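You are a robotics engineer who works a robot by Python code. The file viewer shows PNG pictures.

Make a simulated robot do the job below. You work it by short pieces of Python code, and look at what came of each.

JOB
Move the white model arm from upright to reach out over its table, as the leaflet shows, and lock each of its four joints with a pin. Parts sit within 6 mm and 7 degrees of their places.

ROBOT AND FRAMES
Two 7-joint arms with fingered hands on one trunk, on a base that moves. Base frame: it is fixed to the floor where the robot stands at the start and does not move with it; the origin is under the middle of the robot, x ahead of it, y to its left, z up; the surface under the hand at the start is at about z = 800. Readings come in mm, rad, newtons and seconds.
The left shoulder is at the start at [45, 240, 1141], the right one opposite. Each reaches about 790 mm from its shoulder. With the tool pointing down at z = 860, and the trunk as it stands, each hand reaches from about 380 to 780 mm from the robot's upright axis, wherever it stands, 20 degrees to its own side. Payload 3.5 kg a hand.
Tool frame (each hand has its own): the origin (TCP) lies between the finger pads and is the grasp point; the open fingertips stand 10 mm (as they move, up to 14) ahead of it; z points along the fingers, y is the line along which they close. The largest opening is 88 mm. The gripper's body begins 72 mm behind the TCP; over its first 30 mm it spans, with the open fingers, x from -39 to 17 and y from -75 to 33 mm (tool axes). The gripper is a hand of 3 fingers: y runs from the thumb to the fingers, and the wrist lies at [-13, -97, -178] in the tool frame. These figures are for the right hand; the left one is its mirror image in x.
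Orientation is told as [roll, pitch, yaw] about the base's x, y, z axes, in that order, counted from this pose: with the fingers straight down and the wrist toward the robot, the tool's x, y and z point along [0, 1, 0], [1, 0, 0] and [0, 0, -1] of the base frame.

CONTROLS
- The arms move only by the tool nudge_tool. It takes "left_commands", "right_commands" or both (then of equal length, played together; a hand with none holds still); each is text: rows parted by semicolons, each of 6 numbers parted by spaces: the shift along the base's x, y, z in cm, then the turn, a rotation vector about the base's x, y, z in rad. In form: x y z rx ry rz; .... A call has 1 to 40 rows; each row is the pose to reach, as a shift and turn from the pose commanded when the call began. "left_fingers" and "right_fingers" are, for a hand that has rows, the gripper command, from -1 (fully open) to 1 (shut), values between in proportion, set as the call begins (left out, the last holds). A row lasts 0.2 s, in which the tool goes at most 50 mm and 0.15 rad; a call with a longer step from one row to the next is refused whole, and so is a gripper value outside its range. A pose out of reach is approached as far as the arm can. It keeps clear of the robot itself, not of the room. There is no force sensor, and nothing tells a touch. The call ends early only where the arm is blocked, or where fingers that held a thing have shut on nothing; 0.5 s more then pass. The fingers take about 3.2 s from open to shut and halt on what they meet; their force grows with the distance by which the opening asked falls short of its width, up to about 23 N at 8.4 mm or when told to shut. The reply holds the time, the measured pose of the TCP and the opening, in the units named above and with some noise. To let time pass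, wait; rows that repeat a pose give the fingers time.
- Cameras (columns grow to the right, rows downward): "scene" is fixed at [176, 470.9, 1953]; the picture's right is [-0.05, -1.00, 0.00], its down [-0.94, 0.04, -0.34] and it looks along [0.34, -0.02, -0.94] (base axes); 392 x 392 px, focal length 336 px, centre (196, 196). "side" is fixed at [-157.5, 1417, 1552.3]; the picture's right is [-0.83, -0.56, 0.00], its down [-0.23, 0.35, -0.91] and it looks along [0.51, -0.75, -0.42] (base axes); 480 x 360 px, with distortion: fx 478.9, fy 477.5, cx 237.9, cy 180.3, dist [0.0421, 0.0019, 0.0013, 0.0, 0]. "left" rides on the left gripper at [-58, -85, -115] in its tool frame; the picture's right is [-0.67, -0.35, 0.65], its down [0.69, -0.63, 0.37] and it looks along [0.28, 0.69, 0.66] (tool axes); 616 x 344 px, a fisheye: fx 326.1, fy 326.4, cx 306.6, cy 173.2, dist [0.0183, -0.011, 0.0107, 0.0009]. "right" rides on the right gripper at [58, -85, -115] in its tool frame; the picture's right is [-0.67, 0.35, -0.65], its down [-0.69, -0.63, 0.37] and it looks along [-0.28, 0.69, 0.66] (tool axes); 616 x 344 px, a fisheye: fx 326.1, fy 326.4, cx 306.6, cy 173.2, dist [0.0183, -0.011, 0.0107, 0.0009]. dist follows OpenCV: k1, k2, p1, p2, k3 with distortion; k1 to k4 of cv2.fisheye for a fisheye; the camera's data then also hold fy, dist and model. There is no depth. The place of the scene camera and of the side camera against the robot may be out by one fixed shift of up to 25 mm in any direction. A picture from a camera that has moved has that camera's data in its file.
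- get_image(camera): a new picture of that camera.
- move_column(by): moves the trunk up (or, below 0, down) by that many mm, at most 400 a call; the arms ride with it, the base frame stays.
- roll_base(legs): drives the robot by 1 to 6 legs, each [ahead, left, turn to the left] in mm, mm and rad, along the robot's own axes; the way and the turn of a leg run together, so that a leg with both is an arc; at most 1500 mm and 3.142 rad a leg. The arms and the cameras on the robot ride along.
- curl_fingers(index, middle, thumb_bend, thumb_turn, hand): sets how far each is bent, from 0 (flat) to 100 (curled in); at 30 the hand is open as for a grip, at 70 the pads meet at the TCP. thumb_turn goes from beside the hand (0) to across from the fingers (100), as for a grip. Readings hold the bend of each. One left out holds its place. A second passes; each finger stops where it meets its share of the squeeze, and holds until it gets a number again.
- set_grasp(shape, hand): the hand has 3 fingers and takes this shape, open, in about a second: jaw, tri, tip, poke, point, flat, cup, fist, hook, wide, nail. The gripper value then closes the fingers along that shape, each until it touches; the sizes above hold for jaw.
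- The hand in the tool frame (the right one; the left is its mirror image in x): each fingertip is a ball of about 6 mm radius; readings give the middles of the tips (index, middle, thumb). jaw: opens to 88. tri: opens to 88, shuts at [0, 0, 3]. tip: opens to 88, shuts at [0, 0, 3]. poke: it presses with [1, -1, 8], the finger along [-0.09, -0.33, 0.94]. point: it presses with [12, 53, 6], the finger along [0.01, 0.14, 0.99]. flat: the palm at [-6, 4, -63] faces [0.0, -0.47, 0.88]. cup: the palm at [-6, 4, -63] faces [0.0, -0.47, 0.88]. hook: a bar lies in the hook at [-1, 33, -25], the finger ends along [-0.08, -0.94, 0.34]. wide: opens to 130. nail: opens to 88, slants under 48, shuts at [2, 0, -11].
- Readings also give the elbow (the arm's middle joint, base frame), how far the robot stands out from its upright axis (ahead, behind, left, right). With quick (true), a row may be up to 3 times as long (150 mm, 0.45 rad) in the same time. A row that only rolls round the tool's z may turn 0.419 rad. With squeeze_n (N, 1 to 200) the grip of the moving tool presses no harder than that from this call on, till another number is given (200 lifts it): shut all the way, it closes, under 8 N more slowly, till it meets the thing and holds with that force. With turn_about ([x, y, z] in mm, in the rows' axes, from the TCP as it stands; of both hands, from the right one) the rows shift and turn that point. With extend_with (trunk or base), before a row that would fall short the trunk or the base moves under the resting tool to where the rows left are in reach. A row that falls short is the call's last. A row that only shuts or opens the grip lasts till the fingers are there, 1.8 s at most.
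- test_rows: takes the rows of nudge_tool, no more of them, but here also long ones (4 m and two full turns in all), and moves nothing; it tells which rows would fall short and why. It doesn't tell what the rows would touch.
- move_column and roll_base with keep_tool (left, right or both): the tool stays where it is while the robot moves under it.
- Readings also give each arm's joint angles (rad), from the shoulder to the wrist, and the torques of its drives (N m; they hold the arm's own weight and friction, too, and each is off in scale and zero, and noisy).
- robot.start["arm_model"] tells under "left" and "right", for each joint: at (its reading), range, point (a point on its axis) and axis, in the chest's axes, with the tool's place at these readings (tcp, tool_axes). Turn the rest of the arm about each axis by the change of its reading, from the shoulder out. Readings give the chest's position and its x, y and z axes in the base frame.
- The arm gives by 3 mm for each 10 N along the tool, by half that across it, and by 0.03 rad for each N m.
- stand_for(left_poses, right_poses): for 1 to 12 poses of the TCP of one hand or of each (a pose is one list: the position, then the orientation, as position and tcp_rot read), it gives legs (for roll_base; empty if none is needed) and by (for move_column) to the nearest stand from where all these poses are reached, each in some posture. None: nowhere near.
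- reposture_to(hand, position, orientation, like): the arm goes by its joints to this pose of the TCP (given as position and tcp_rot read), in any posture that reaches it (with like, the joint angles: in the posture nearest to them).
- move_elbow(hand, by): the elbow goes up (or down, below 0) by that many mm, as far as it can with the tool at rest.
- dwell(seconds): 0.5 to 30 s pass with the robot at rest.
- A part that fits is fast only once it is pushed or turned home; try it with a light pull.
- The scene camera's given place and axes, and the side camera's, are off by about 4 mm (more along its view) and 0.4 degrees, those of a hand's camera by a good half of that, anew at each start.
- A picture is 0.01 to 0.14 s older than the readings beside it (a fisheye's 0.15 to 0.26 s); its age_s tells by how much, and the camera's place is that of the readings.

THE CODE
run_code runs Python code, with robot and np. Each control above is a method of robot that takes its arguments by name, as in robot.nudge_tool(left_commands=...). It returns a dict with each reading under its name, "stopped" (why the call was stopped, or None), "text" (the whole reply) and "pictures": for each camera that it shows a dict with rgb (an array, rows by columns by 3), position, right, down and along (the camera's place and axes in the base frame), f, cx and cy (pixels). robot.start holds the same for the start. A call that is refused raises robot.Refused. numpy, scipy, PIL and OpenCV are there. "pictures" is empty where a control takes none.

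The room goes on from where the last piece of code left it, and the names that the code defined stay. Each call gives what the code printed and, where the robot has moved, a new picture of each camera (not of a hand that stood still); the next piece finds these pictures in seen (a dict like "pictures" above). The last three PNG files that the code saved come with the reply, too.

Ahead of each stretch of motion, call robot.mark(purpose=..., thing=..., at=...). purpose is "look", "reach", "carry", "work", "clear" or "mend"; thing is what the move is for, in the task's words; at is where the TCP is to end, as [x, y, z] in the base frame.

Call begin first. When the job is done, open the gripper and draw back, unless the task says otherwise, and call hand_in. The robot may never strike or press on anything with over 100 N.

Request:
begin()

```text
The code runs in /workdir/runs/start0.
t: 0.0
left_position: [325.7, 456.9, 1146.3]
left_tcp_rot: [0.001, 0.001, 0.002]
left_opening: 87.8
left_shape: jaw
left_bend: [30.0, 30.0, 30.0, 97.0]
left_fingertips: [[-4.7, 48.8, 2.0], [8.9, 50.4, 2.9], [0.7, -48.8, 1.1]]
left_joint angles: [-0.524, 1.48, 1.347, 2.086, 2.316, -1.92, 0.972]
left_joint torques: [1.37, 8.19, 4.72, -1.27, -0.03, 0.22, 0.02]
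left_elbow: [10.3, 537.4, 1153.8]
right_position: [339.5, 52.8, 1100.3]
right_tcp_rot: [-0.001, 0.002, 0.001]
right_opening: 87.6
right_shape: jaw
right_bend: [30.0, 30.0, 30.0, 97.0]
right_fingertips: [[5.4, 48.7, 2.1], [-9.5, 50.8, 3.2], [0.0, -50.4, 0.8]]
right_joint angles: [2.244, 0.586, -1.312, 2.124, -2.281, 1.988, -1.768]
right_joint torques: [9.94, 5.4, 4.12, -2.35, -0.33, -0.04, 0.06]
right_elbow: [327.5, -229.9, 1328.0]
trunk travel left (down, up): [-219.0, 236.0]
robot x, y, heading: [-2.6, 3.1, -0.003]
stands out: [407.0, 230.0, 606.0, 304.0]
chest position: [16.1, 2.1, 1141.9]
chest axes: [[0.9888, -0.0003, -0.1491], [0.0, 1.0, -0.0019], [0.1491, 0.0018, 0.9888]]
at 0 s; pictures: scene, right, left, side
```

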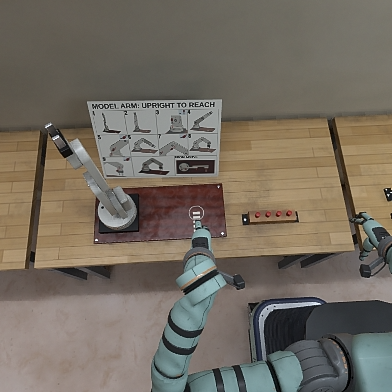

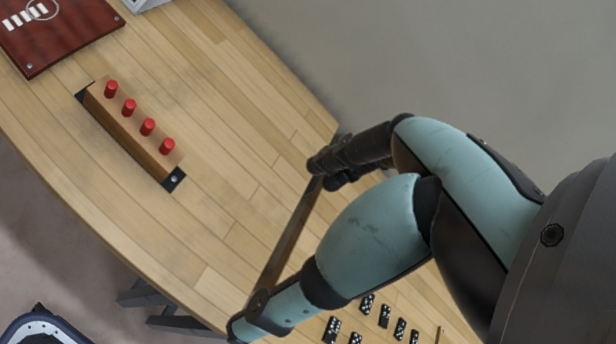

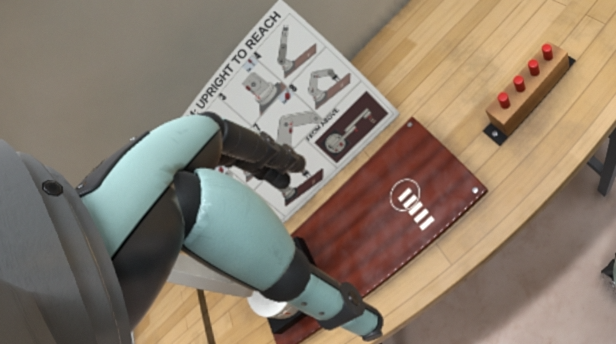

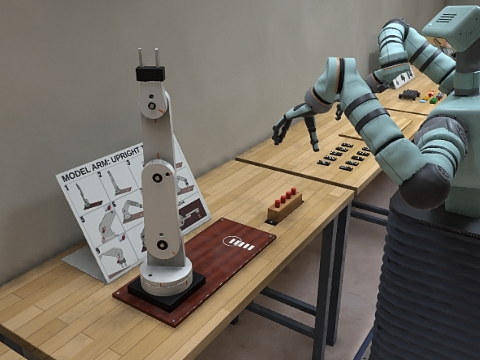

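```python
from PIL import Image
import cv2
print(robot.start.keys())
P=robot.start['pictures']
for k,v in P.items():
    print(k,{a:b for a,b in v.items() if a!='rgb'},v['rgb'].shape)
print(robot.start['arm_model'])
def crop(p,box,s,name):
    im=Image.fromarray(p['rgb'] if isinstance(p,dict) else p).crop(box)
    im=im.resize((int(im.width*s),int(im.height*s)),Image.LANCZOS); im.save(name)
crop(P['scene'],(80,90,230,190),8,'a.png')
crop(P['left'],(180,0,420,230),5,'b.png')
crop(P['side'],(40,30,320,340),4,'c.png')
```

```text
dict_keys(['stopped', 'text', 't', 'left_position', 'left_tcp_rot', 'left_opening', 'left_shape', 'left_bend', 'left_fingertips', 'left_joint angles', 'left_joint torques', 'left_elbow', 'right_position', 'right_tcp_rot', 'right_opening', 'right_shape', 'right_bend', 'right_fingertips', 'right_joint angles', 'right_joint torques', 'right_elbow', 'trunk travel left (down, up)', 'robot x, y, heading', 'stands out', 'chest position', 'chest axes', 'pictures', 'arm_model'])
scene {'position': array([ 176. ,  470.9, 1953. ]), 'right': array([-0.0467, -0.9989,  0.    ]), 'down': array([-0.94  ,  0.0439, -0.3384]), 'along': array([ 0.338 , -0.0158, -0.941 ]), 'f': 335.5, 'cx': 196.0, 'cy': 196.0, 'age_s': 0.119} (392, 392, 3)
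right {'position': array([ 255.1,  112.5, 1215.3]), 'right': array([ 0.3499, -0.6692,  0.6555]), 'down': array([-0.6298, -0.6862, -0.3642]), 'along': array([ 0.6935, -0.2854, -0.6615]), 'f': 326.1, 'cx': 306.6, 'cy': 173.2, 'fy': 326.4, 'dist': array([ 0.0183, -0.011 ,  0.0107,  0.0009]), 'model': 'fisheye', 'age_s': 0.195} (344, 616, 3)
left {'position': array([ 239.6,  399.6, 1263.7]), 'right': array([-0.3479, -0.6707, -0.6551]), 'down': array([-0.6297,  0.6849, -0.3666]), 'along': array([ 0.6945,  0.285 , -0.6606]), 'f': 326.1, 'cx': 306.6, 'cy': 173.2, 'fy': 326.4, 'dist': array([ 0.0183, -0.011 ,  0.0107,  0.0009]), 'model': 'fisheye', 'age_s': 0.179} (344, 616, 3)
side {'position': array([-157.5, 1417. , 1552.3]), 'right': array([-0.8302, -0.5574,  0.    ]), 'down': array([-0.2332,  0.3474, -0.9083]), 'along': array([ 0.5063, -0.7541, -0.4184]), 'f': 478.9, 'cx': 237.9, 'cy': 180.3, 'fy': 477.5, 'dist': array([0.0421, 0.0019, 0.0013, 0.    , 0.    ]), 'model': 'radial', 'age_s': 0.092} (360, 480, 3)
{'left': {'at': [-0.52308, 1.47969, 1.34687, 2.08532, 2.31588, -1.91916, 0.97215], 'range': [[-1.15192, 2.96706], [-0.40143, 2.56563], [-2.56563, 2.56563], [0.03491, 2.51327], [-2.86234, 2.86234], [-2.86234, 2.86234], [-3.00197, 3.00197]], 'point': [[37.5, 170.9, 1.3], [27.6, 237.5, 3.9], [10.4, 326.1, 0.2], [-11.3, 537.3, 13.3], [52.7, 532.5, 84.7], [179.4, 465.0, 215.7], [218.7, 465.1, 177.3]], 'axis': [[0.0008, -0.9548, -0.2973], [0.8672, 0.1488, -0.4753], [0.1906, -0.9808, 0.0408], [0.7433, 0.1171, -0.6586], [-0.652, 0.3471, -0.6741], [-0.8578, -0.4874, -0.1633], [-0.715, -0.0021, 0.6991]], 'slides': [False, False, False, False, False, False, False], 'tcp': [301.9, 452.8, 54.4], 'tool_axes': [[0.0001, 1.0, 0.0031], [0.9886, -0.0006, 0.1503], [0.1503, 0.0031, -0.9886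]]}, 'right': {'at': [2.24432, 0.58643, -1.31179, 2.12389, -2.2808, 1.98776, -1.76837], 'range': [[-1.15192, 2.96706], [-0.40143, 2.56563], [-2.56563, 2.56563], [0.03491, 2.51327], [-2.86234, 2.86234], [-2.86234, 2.86234], [-3.00197, 3.00197]], 'point': [[37.6, -175.1, 0.6], [53.2, -233.0, 31.4], [120.8, -241.5, 90.7], [280.1, -232.6, 231.5], [267.5, -137.8, 223.7], [199.8, 36.4, 170.2], [239.1, 36.5, 131.7]], 'axis': [[-0.0003, -0.9559, 0.2938], [0.6253, -0.2294, -0.7459], [0.7485, -0.094, 0.6565], [-0.661, -0.0264, 0.7499], [-0.3479, 0.8963, -0.2751], [-0.2375, 0.1724, -0.956], [0.714, 0.0025, -0.7002]], 'slides': [False, False, False, False, False, False, False], 'tcp': [322.1, 49.6, 8.8], 'tool_axes': [[-0.0009, 1.0, 0.0027], [0.9889, 0.0005, 0.1488], [0.1488, 0.0028, -0.9889]]}}
at 0 s; pictures: a.png, b.png, c.png
```

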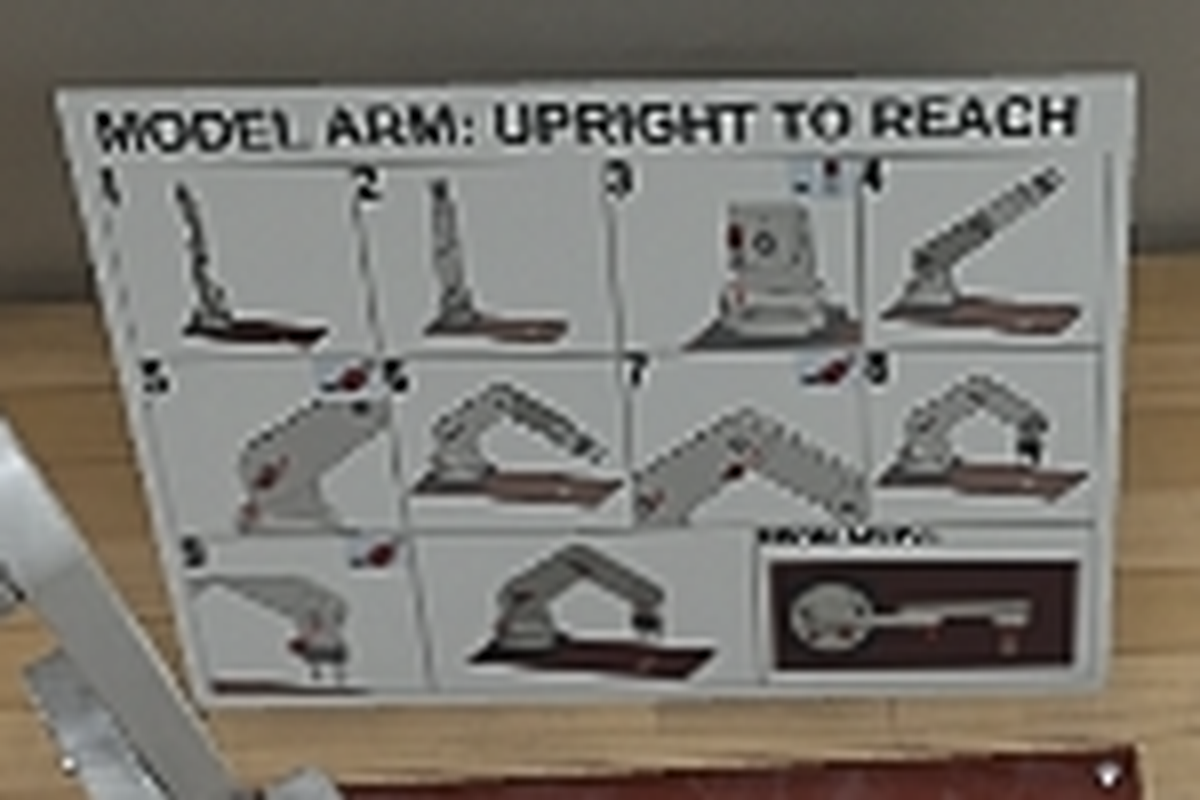

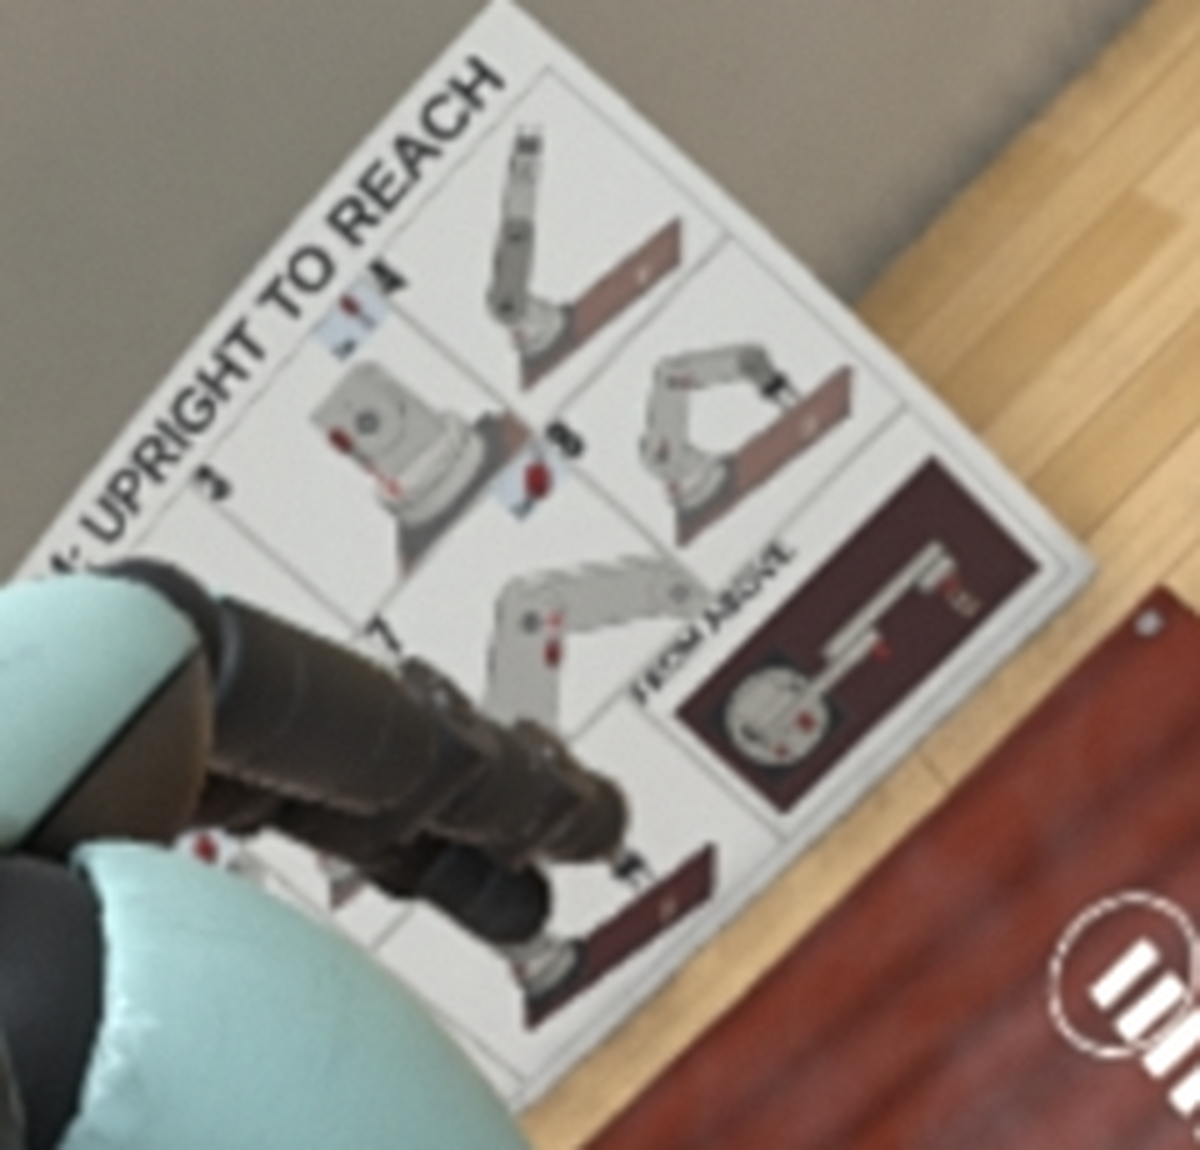

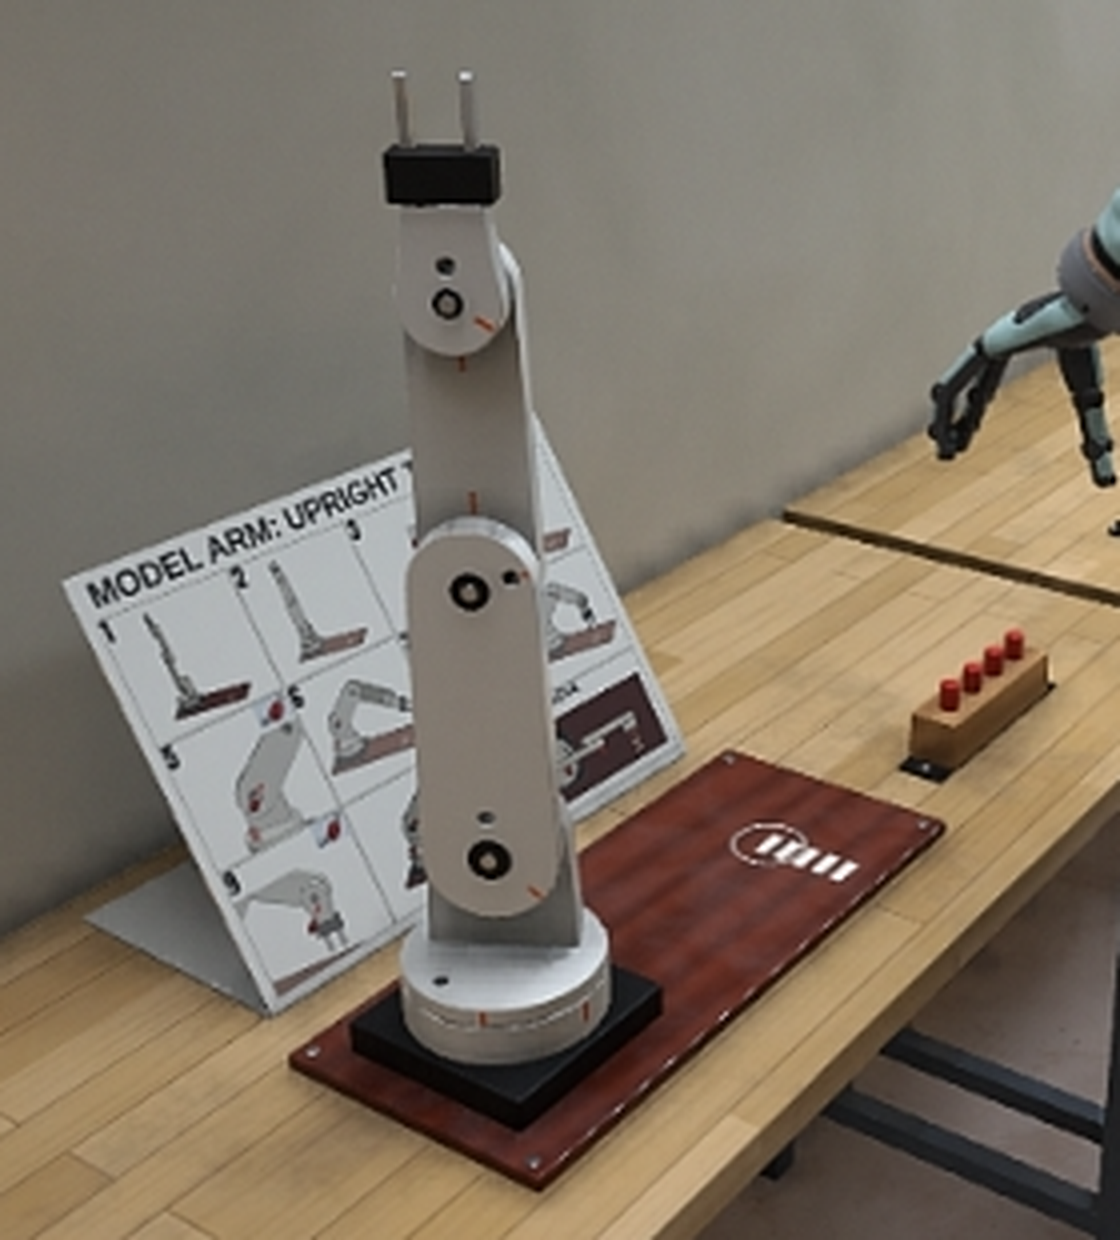

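```python
from scipy.spatial.transform import Rotation as Rot
def img(cam):
    r=robot.get_image(camera=cam)
    return r['pictures'][cam]
def avg(cam,n=8):
    ps=[img(cam) for _ in range(n)]
    p=dict(ps[-1]); p['rgb']=np.mean([q['rgb'].astype(float) for q in ps],0).round().astype(np.uint8)
    for k in ['position','right','down','along']:
        p[k]=np.mean([q[k] for q in ps],0)
    return p
r=robot.get_image(camera='scene'); print(r.keys()); print(r['text'])
S0=avg('scene'); D0=avg('side'); L0=avg('left'); R0=avg('right')
print(S0['position'],D0['position'],L0['position'])
crop(S0,(30,110,170,250),8,'a.png')
crop(D0,(120,30,220,190),8,'b.png')
crop(D0,(100,190,240,335),8,'c.png')
```

```text
dict_keys(['stopped', 'text', 'taken', 'pictures'])
taken
[ 176.   470.9 1953. ] [-157.5 1417.  1552.3] [ 239.6  399.6 1263.7]
at 0 s; pictures: a.png, b.png, c.png
```

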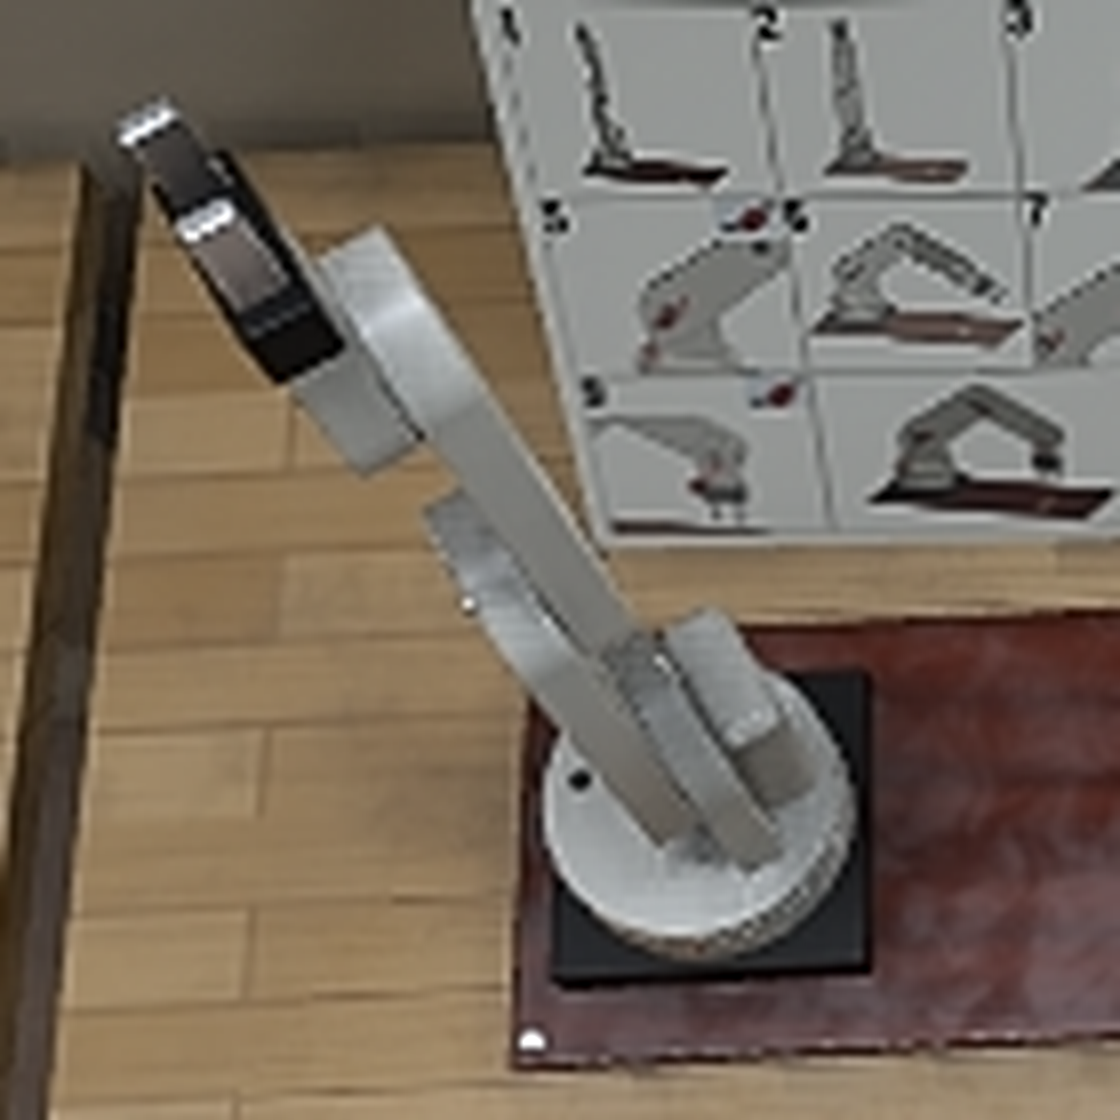

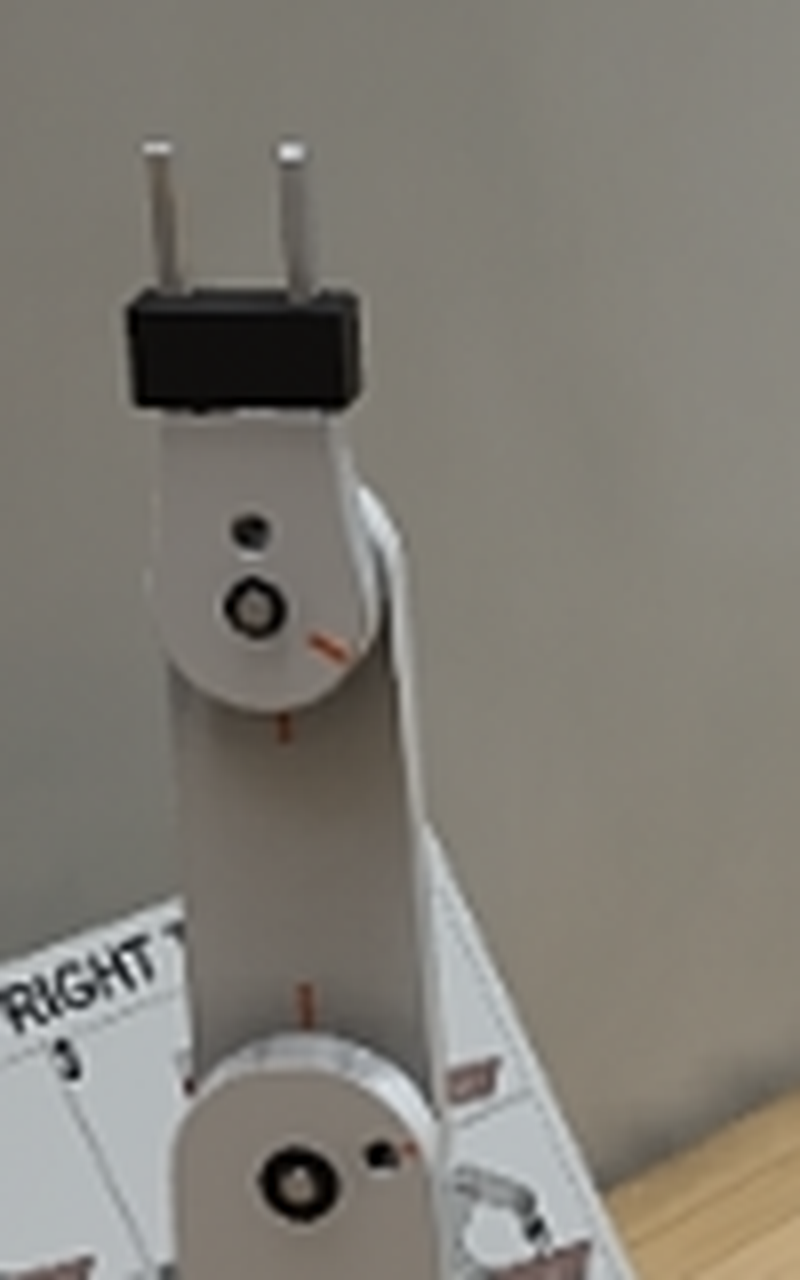

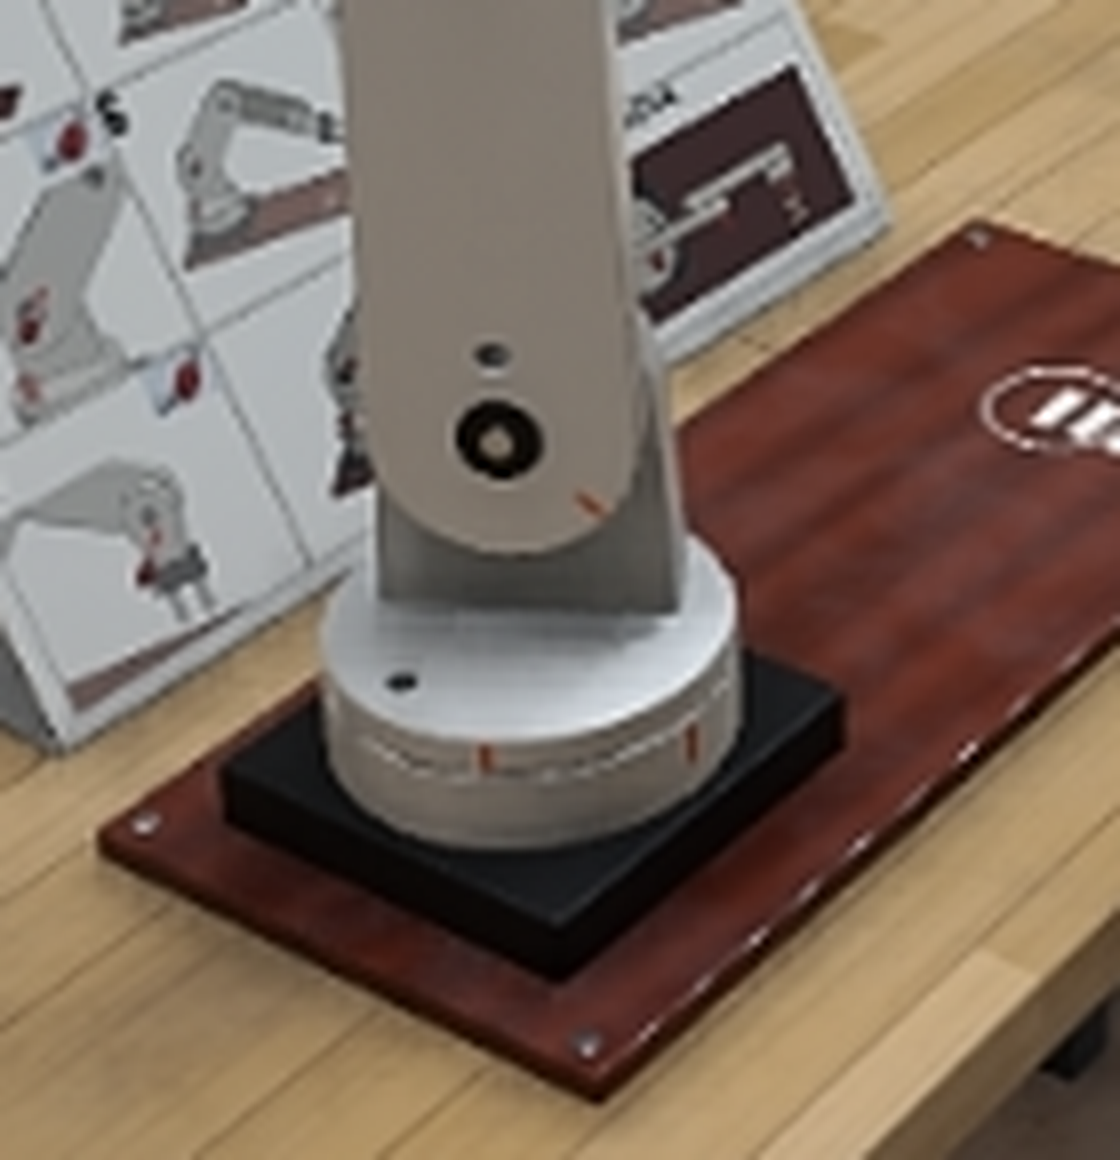

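```python
from PIL import ImageDraw
def Rc(p): return np.array([p['right'],p['down'],p['along']],float)
def proj_c(p,c):
    c=np.atleast_2d(c); fx=p['f']; fy=p.get('fy',fx); m=p.get('model')
    if m=='fisheye':
        r=np.hypot(c[:,0],c[:,1]); th=np.arctan2(r,c[:,2]); k=p['dist']
        td=th*(1+k[0]*th**2+k[1]*th**4+k[2]*th**6+k[3]*th**8); s=td/np.maximum(r,1e-9)
        x=c[:,0]*s; y=c[:,1]*s
    else:
        x=c[:,0]/c[:,2]; y=c[:,1]/c[:,2]
        if m=='radial':
            k1,k2,p1,p2,k3=p['dist']; r2=x*x+y*y; d=1+k1*r2+k2*r2**2+k3*r2**3
            x,y=x*d+2*p1*x*y+p2*(r2+2*x*x), y*d+p1*(r2+2*y*y)+2*p2*x*y
    return np.c_[fx*x+p['cx'],fy*y+p['cy']]
def proj(p,X):
    X=np.array(X,float); o=proj_c(p,(np.atleast_2d(X)-p['position'])@Rc(p).T)
    return o[0] if X.ndim==1 else o
def ray(p,uv):
    fx=p['f']; fy=p.get('fy',fx); m=p.get('model')
    x=(uv[0]-p['cx'])/fx; y=(uv[1]-p['cy'])/fy
    if m=='fisheye':
        td=np.hypot(x,y); th=td; k=p['dist']
        for _ in range(20): th=td/(1+k[0]*th**2+k[1]*th**4+k[2]*th**6+k[3]*th**8)
        c=np.array([x/td*np.sin(th),y/td*np.sin(th),np.cos(th)])
    else:
        c=np.array([x,y,1.])
        for _ in range(20):
            e=proj_c(p,c)[0]-np.array(uv); c[0]-=e[0]/fx; c[1]-=e[1]/fy
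    d=np.linalg.solve(Rc(p),c); return d/np.linalg.norm(d)
def onplane(p,uv,n,d):
    r=ray(p,uv); n=np.array(n,float); return p['position']+r*(d-n@p['position'])/(n@r)
def onz(p,uv,z): return onplane(p,uv,[0,0,1],z)
def tri(*obs):
    A=np.zeros((3,3)); b=np.zeros(3)
    for p,uv in obs:
        r=ray(p,uv); M=np.eye(3)-np.outer(r,r); A+=M; b+=M@p['position']
    X=np.linalg.solve(A,b)
    return X,[np.round(proj(p,X)-np.array(uv),1) for p,uv in obs]
# zoom with grid; continuous coords where pixel i covers [i,i+1)
def zoom(p,box,s,name=None,pts=None,step=10,gain=1.0,lines=None):
    a=p['rgb'] if isinstance(p,dict) else p
    if gain!=1: a=(255*(a/255.)**(1/gain)).astype(np.uint8)
    im=Image.fromarray(a).crop(box); im=im.resize((int(im.width*s),int(im.height*s)),Image.BICUBIC)
    d=ImageDraw.Draw(im)
    for x in range(-(-box[0]//step)*step,box[2],step):
        d.line([((x-box[0])*s,0),((x-box[0])*s,8)],fill=(0,255,0)); d.text(((x-box[0])*s+2,8),str(x),fill=(0,255,0))
        for y in range(-(-box[1]//step)*step,box[3],step):
            X=(x-box[0])*s;Y=(y-box[1])*s; d.line([(X-2,Y),(X+2,Y)],fill=(0,255,0)); d.line([(X,Y-2),(X,Y+2)],fill=(0,255,0))
    for y in range(-(-box[1]//step)*step,box[3],step):
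        d.line([(0,(y-box[1])*s),(8,(y-box[1])*s)],fill=(0,255,0)); d.text((10,(y-box[1])*s-5),str(y),fill=(0,255,0))
    if pts is not None:
        for q in np.atleast_2d(pts):
            X=(q[0]-box[0])*s;Y=(q[1]-box[1])*s; d.ellipse([X-2,Y-2,X+2,Y+2],outline=(0,255,255))
    if lines is not None:
        for L in lines:
            d.line([((q[0]-box[0])*s,(q[1]-box[1])*s) for q in L],fill=(0,255,255))
    if name: im.save(name)
    return im
np.set_printoptions(precision=2,suppress=True,linewidth=150)
zoom(S0,(180,170,310,250),10,'a.png')
zoom(L0,(380,30,600,240),6,'b.png')
zoom(R0,(0,0,200,200),6,'c.png')
```

```text
at 0 s; pictures: a.png, b.png, c.png
```

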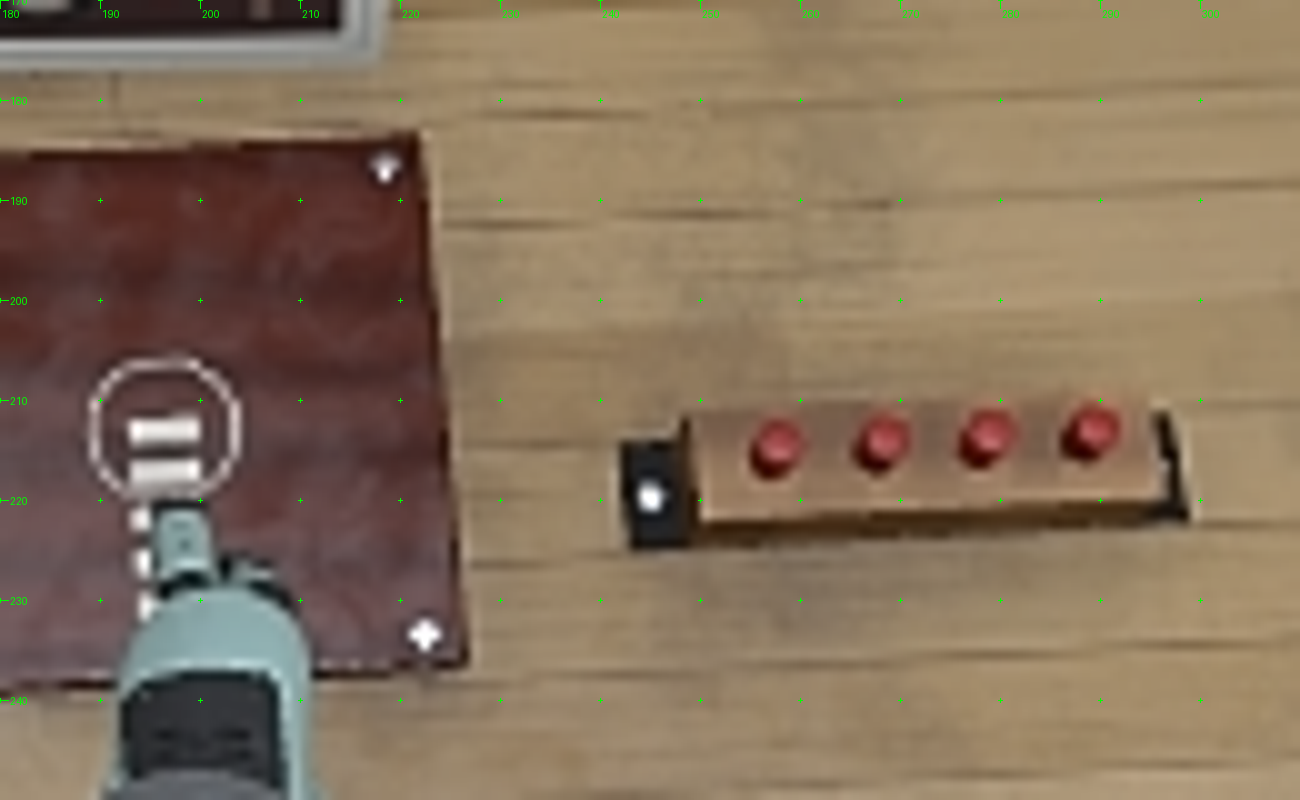

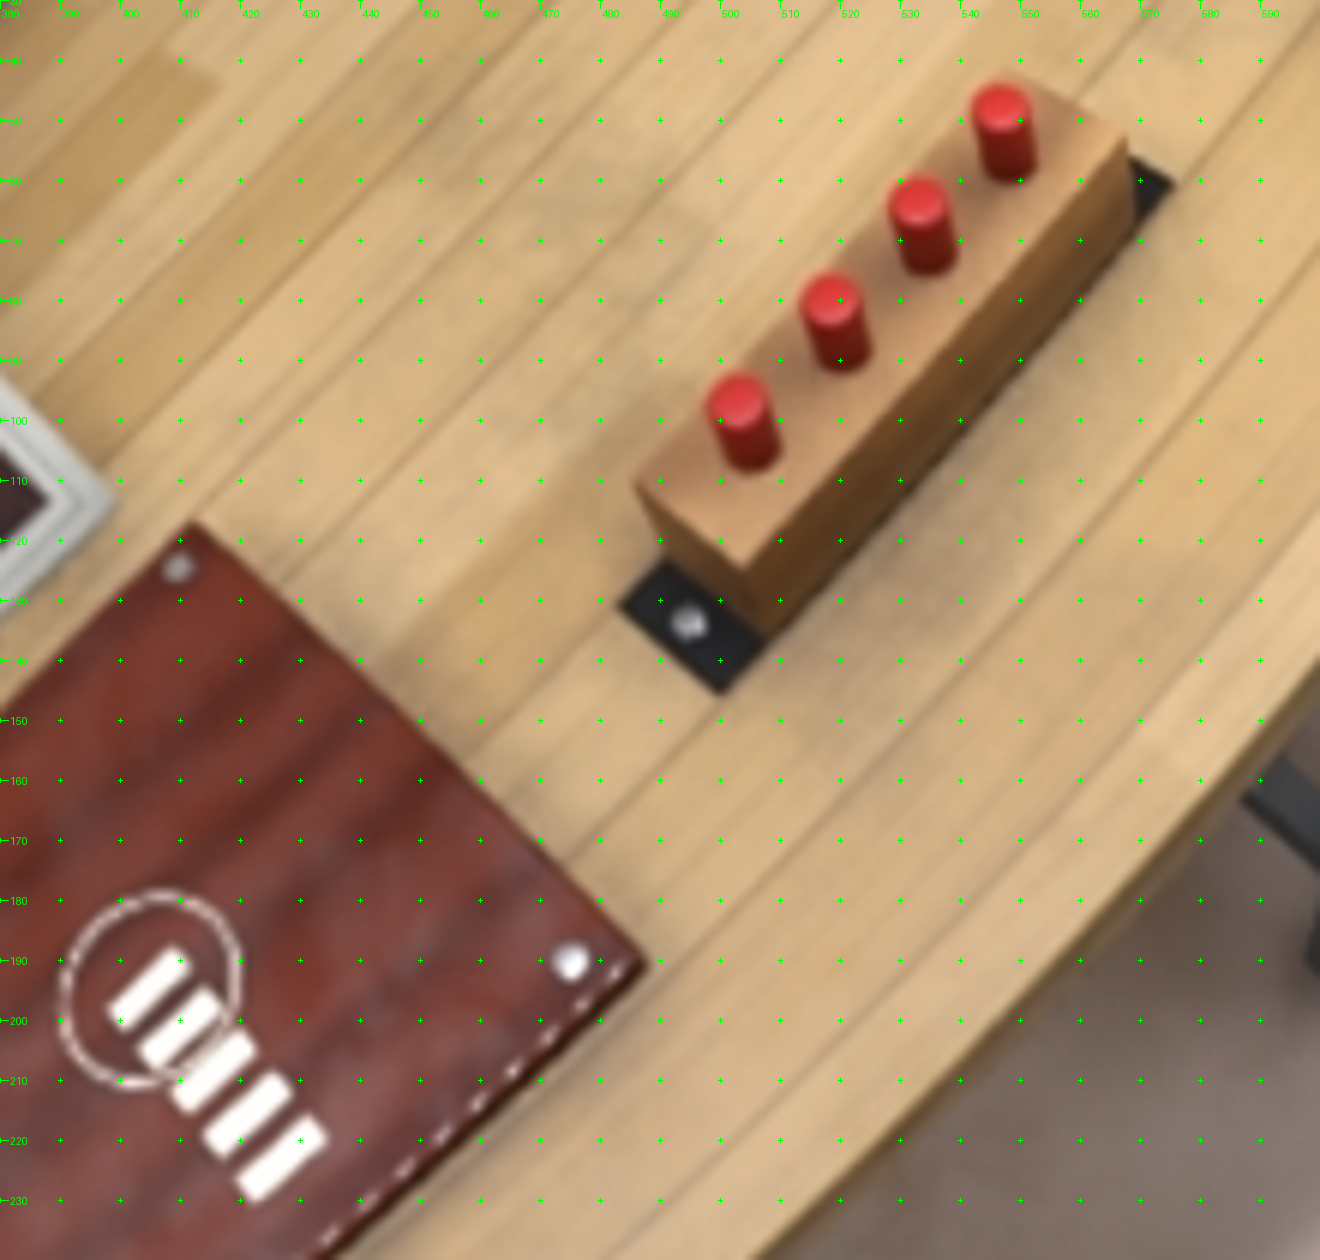

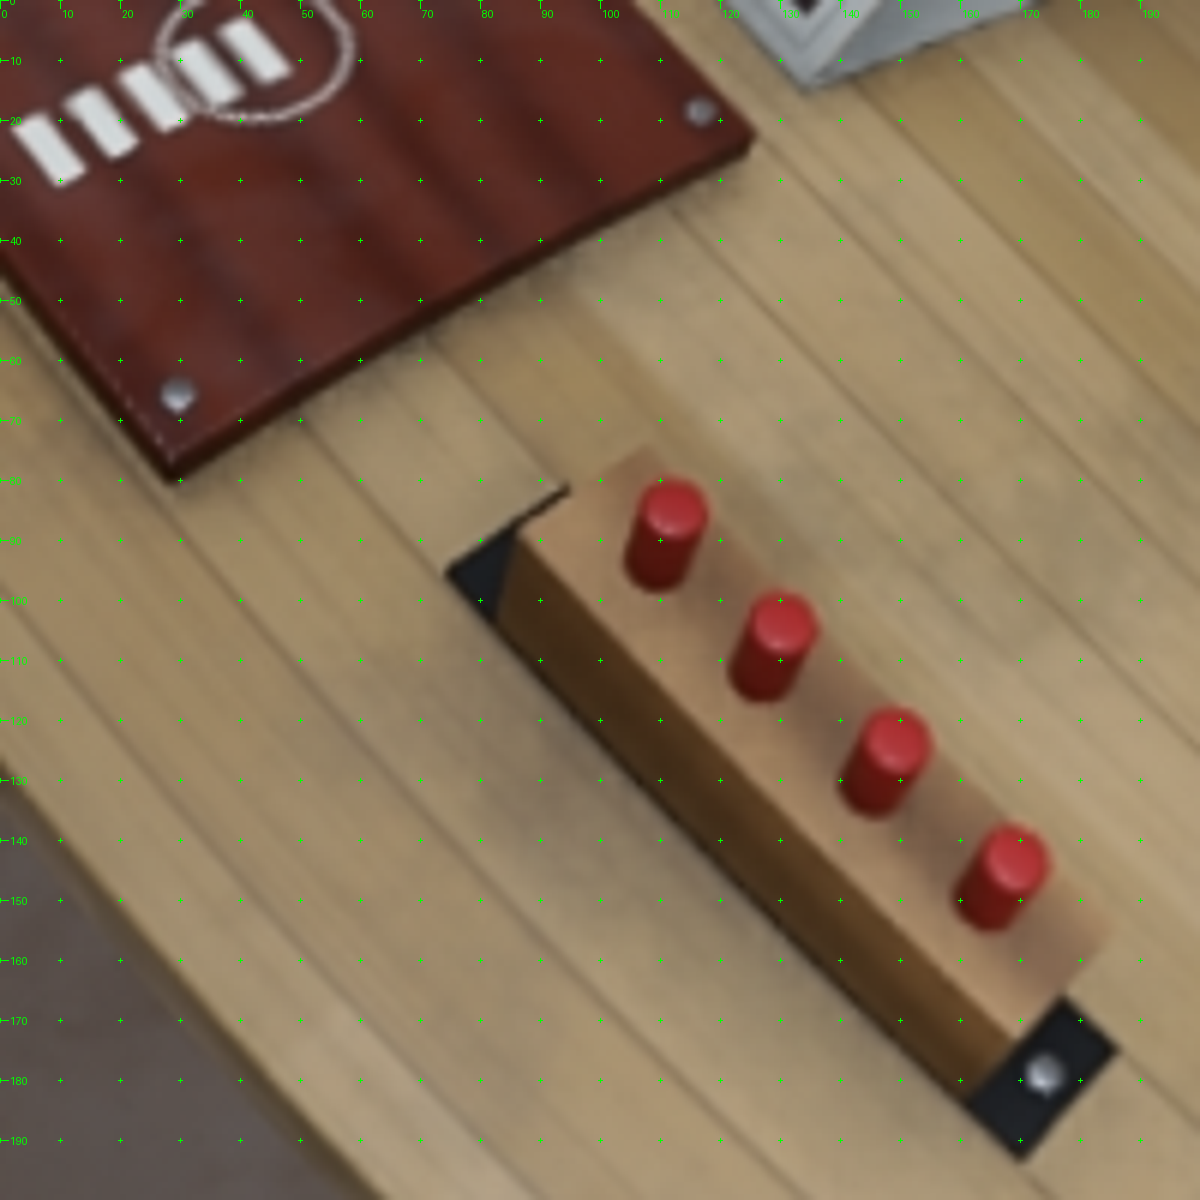

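```python
zoom(D0,(200,175,320,265),10,'a.png')
zoom(D0,(105,220,215,335),10,'b.png')
zoom(S0,(80,170,160,250),14,'c.png')
```

```text
at 0 s; pictures: a.png, b.png, c.png
```

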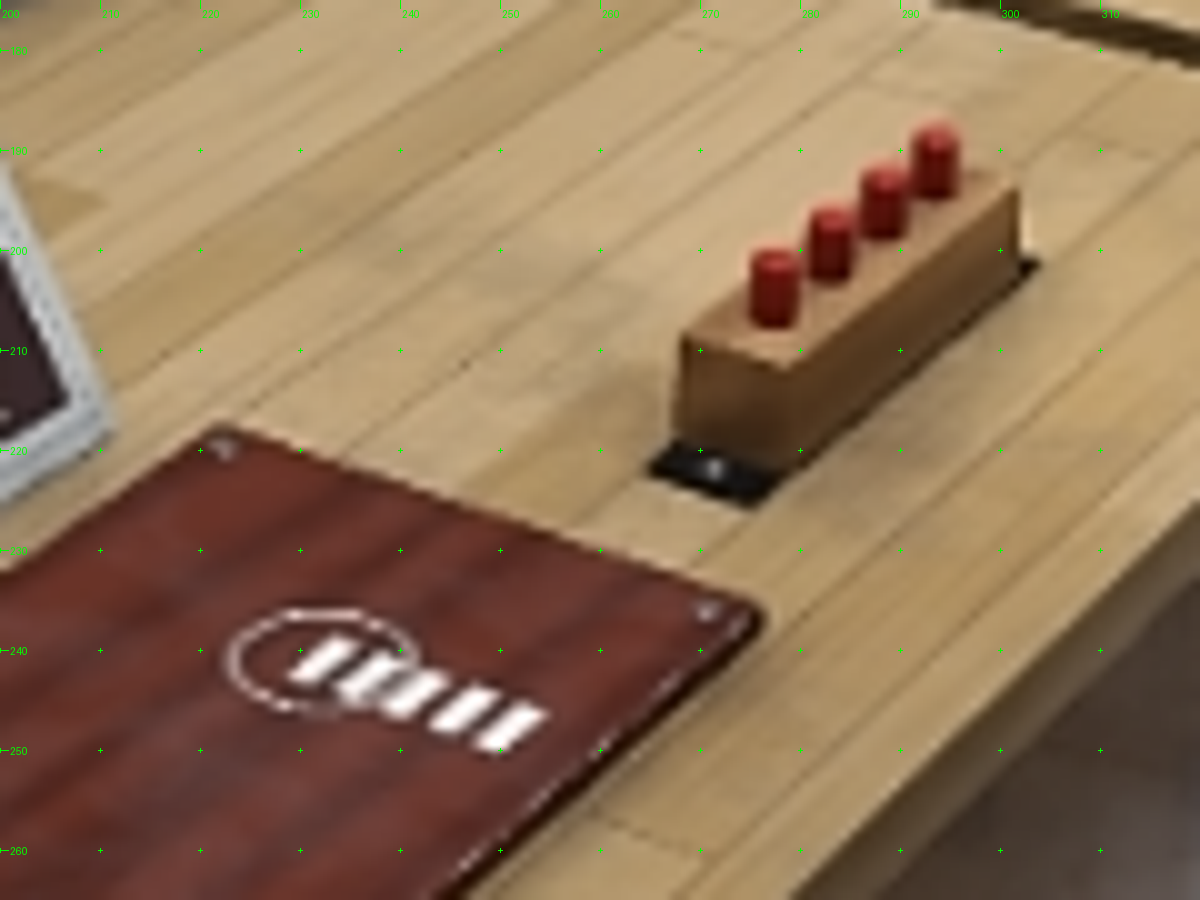

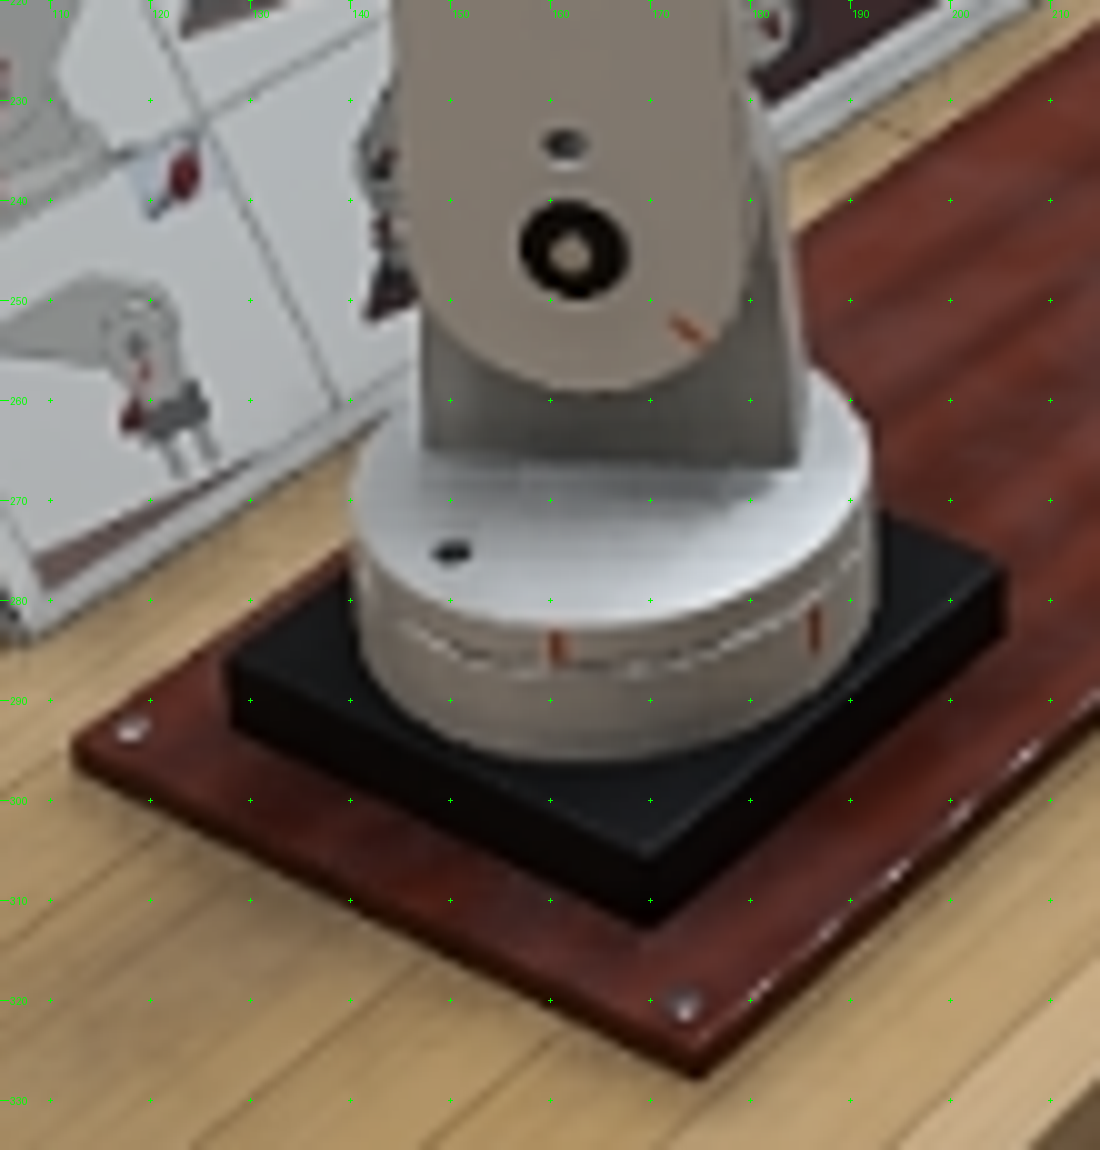

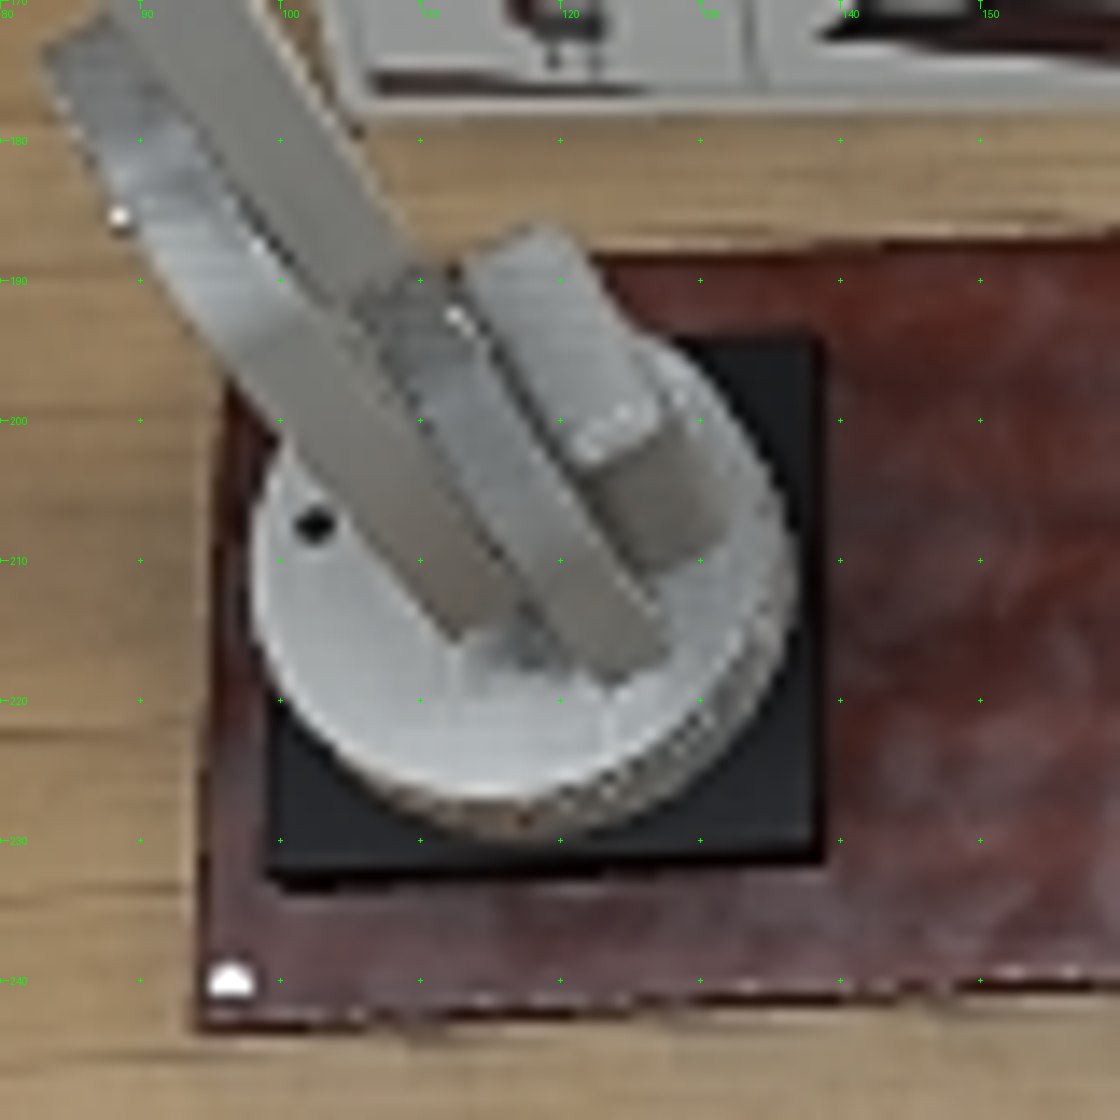

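```python
zoom(D0,(125,40,190,195),9,'a.png')
zoom(S0,(35,90,125,200),11,'b.png')
zoom(L0,(150,190,400,344),5,'c.png')
```

```text
at 0 s; pictures: a.png, b.png, c.png
```

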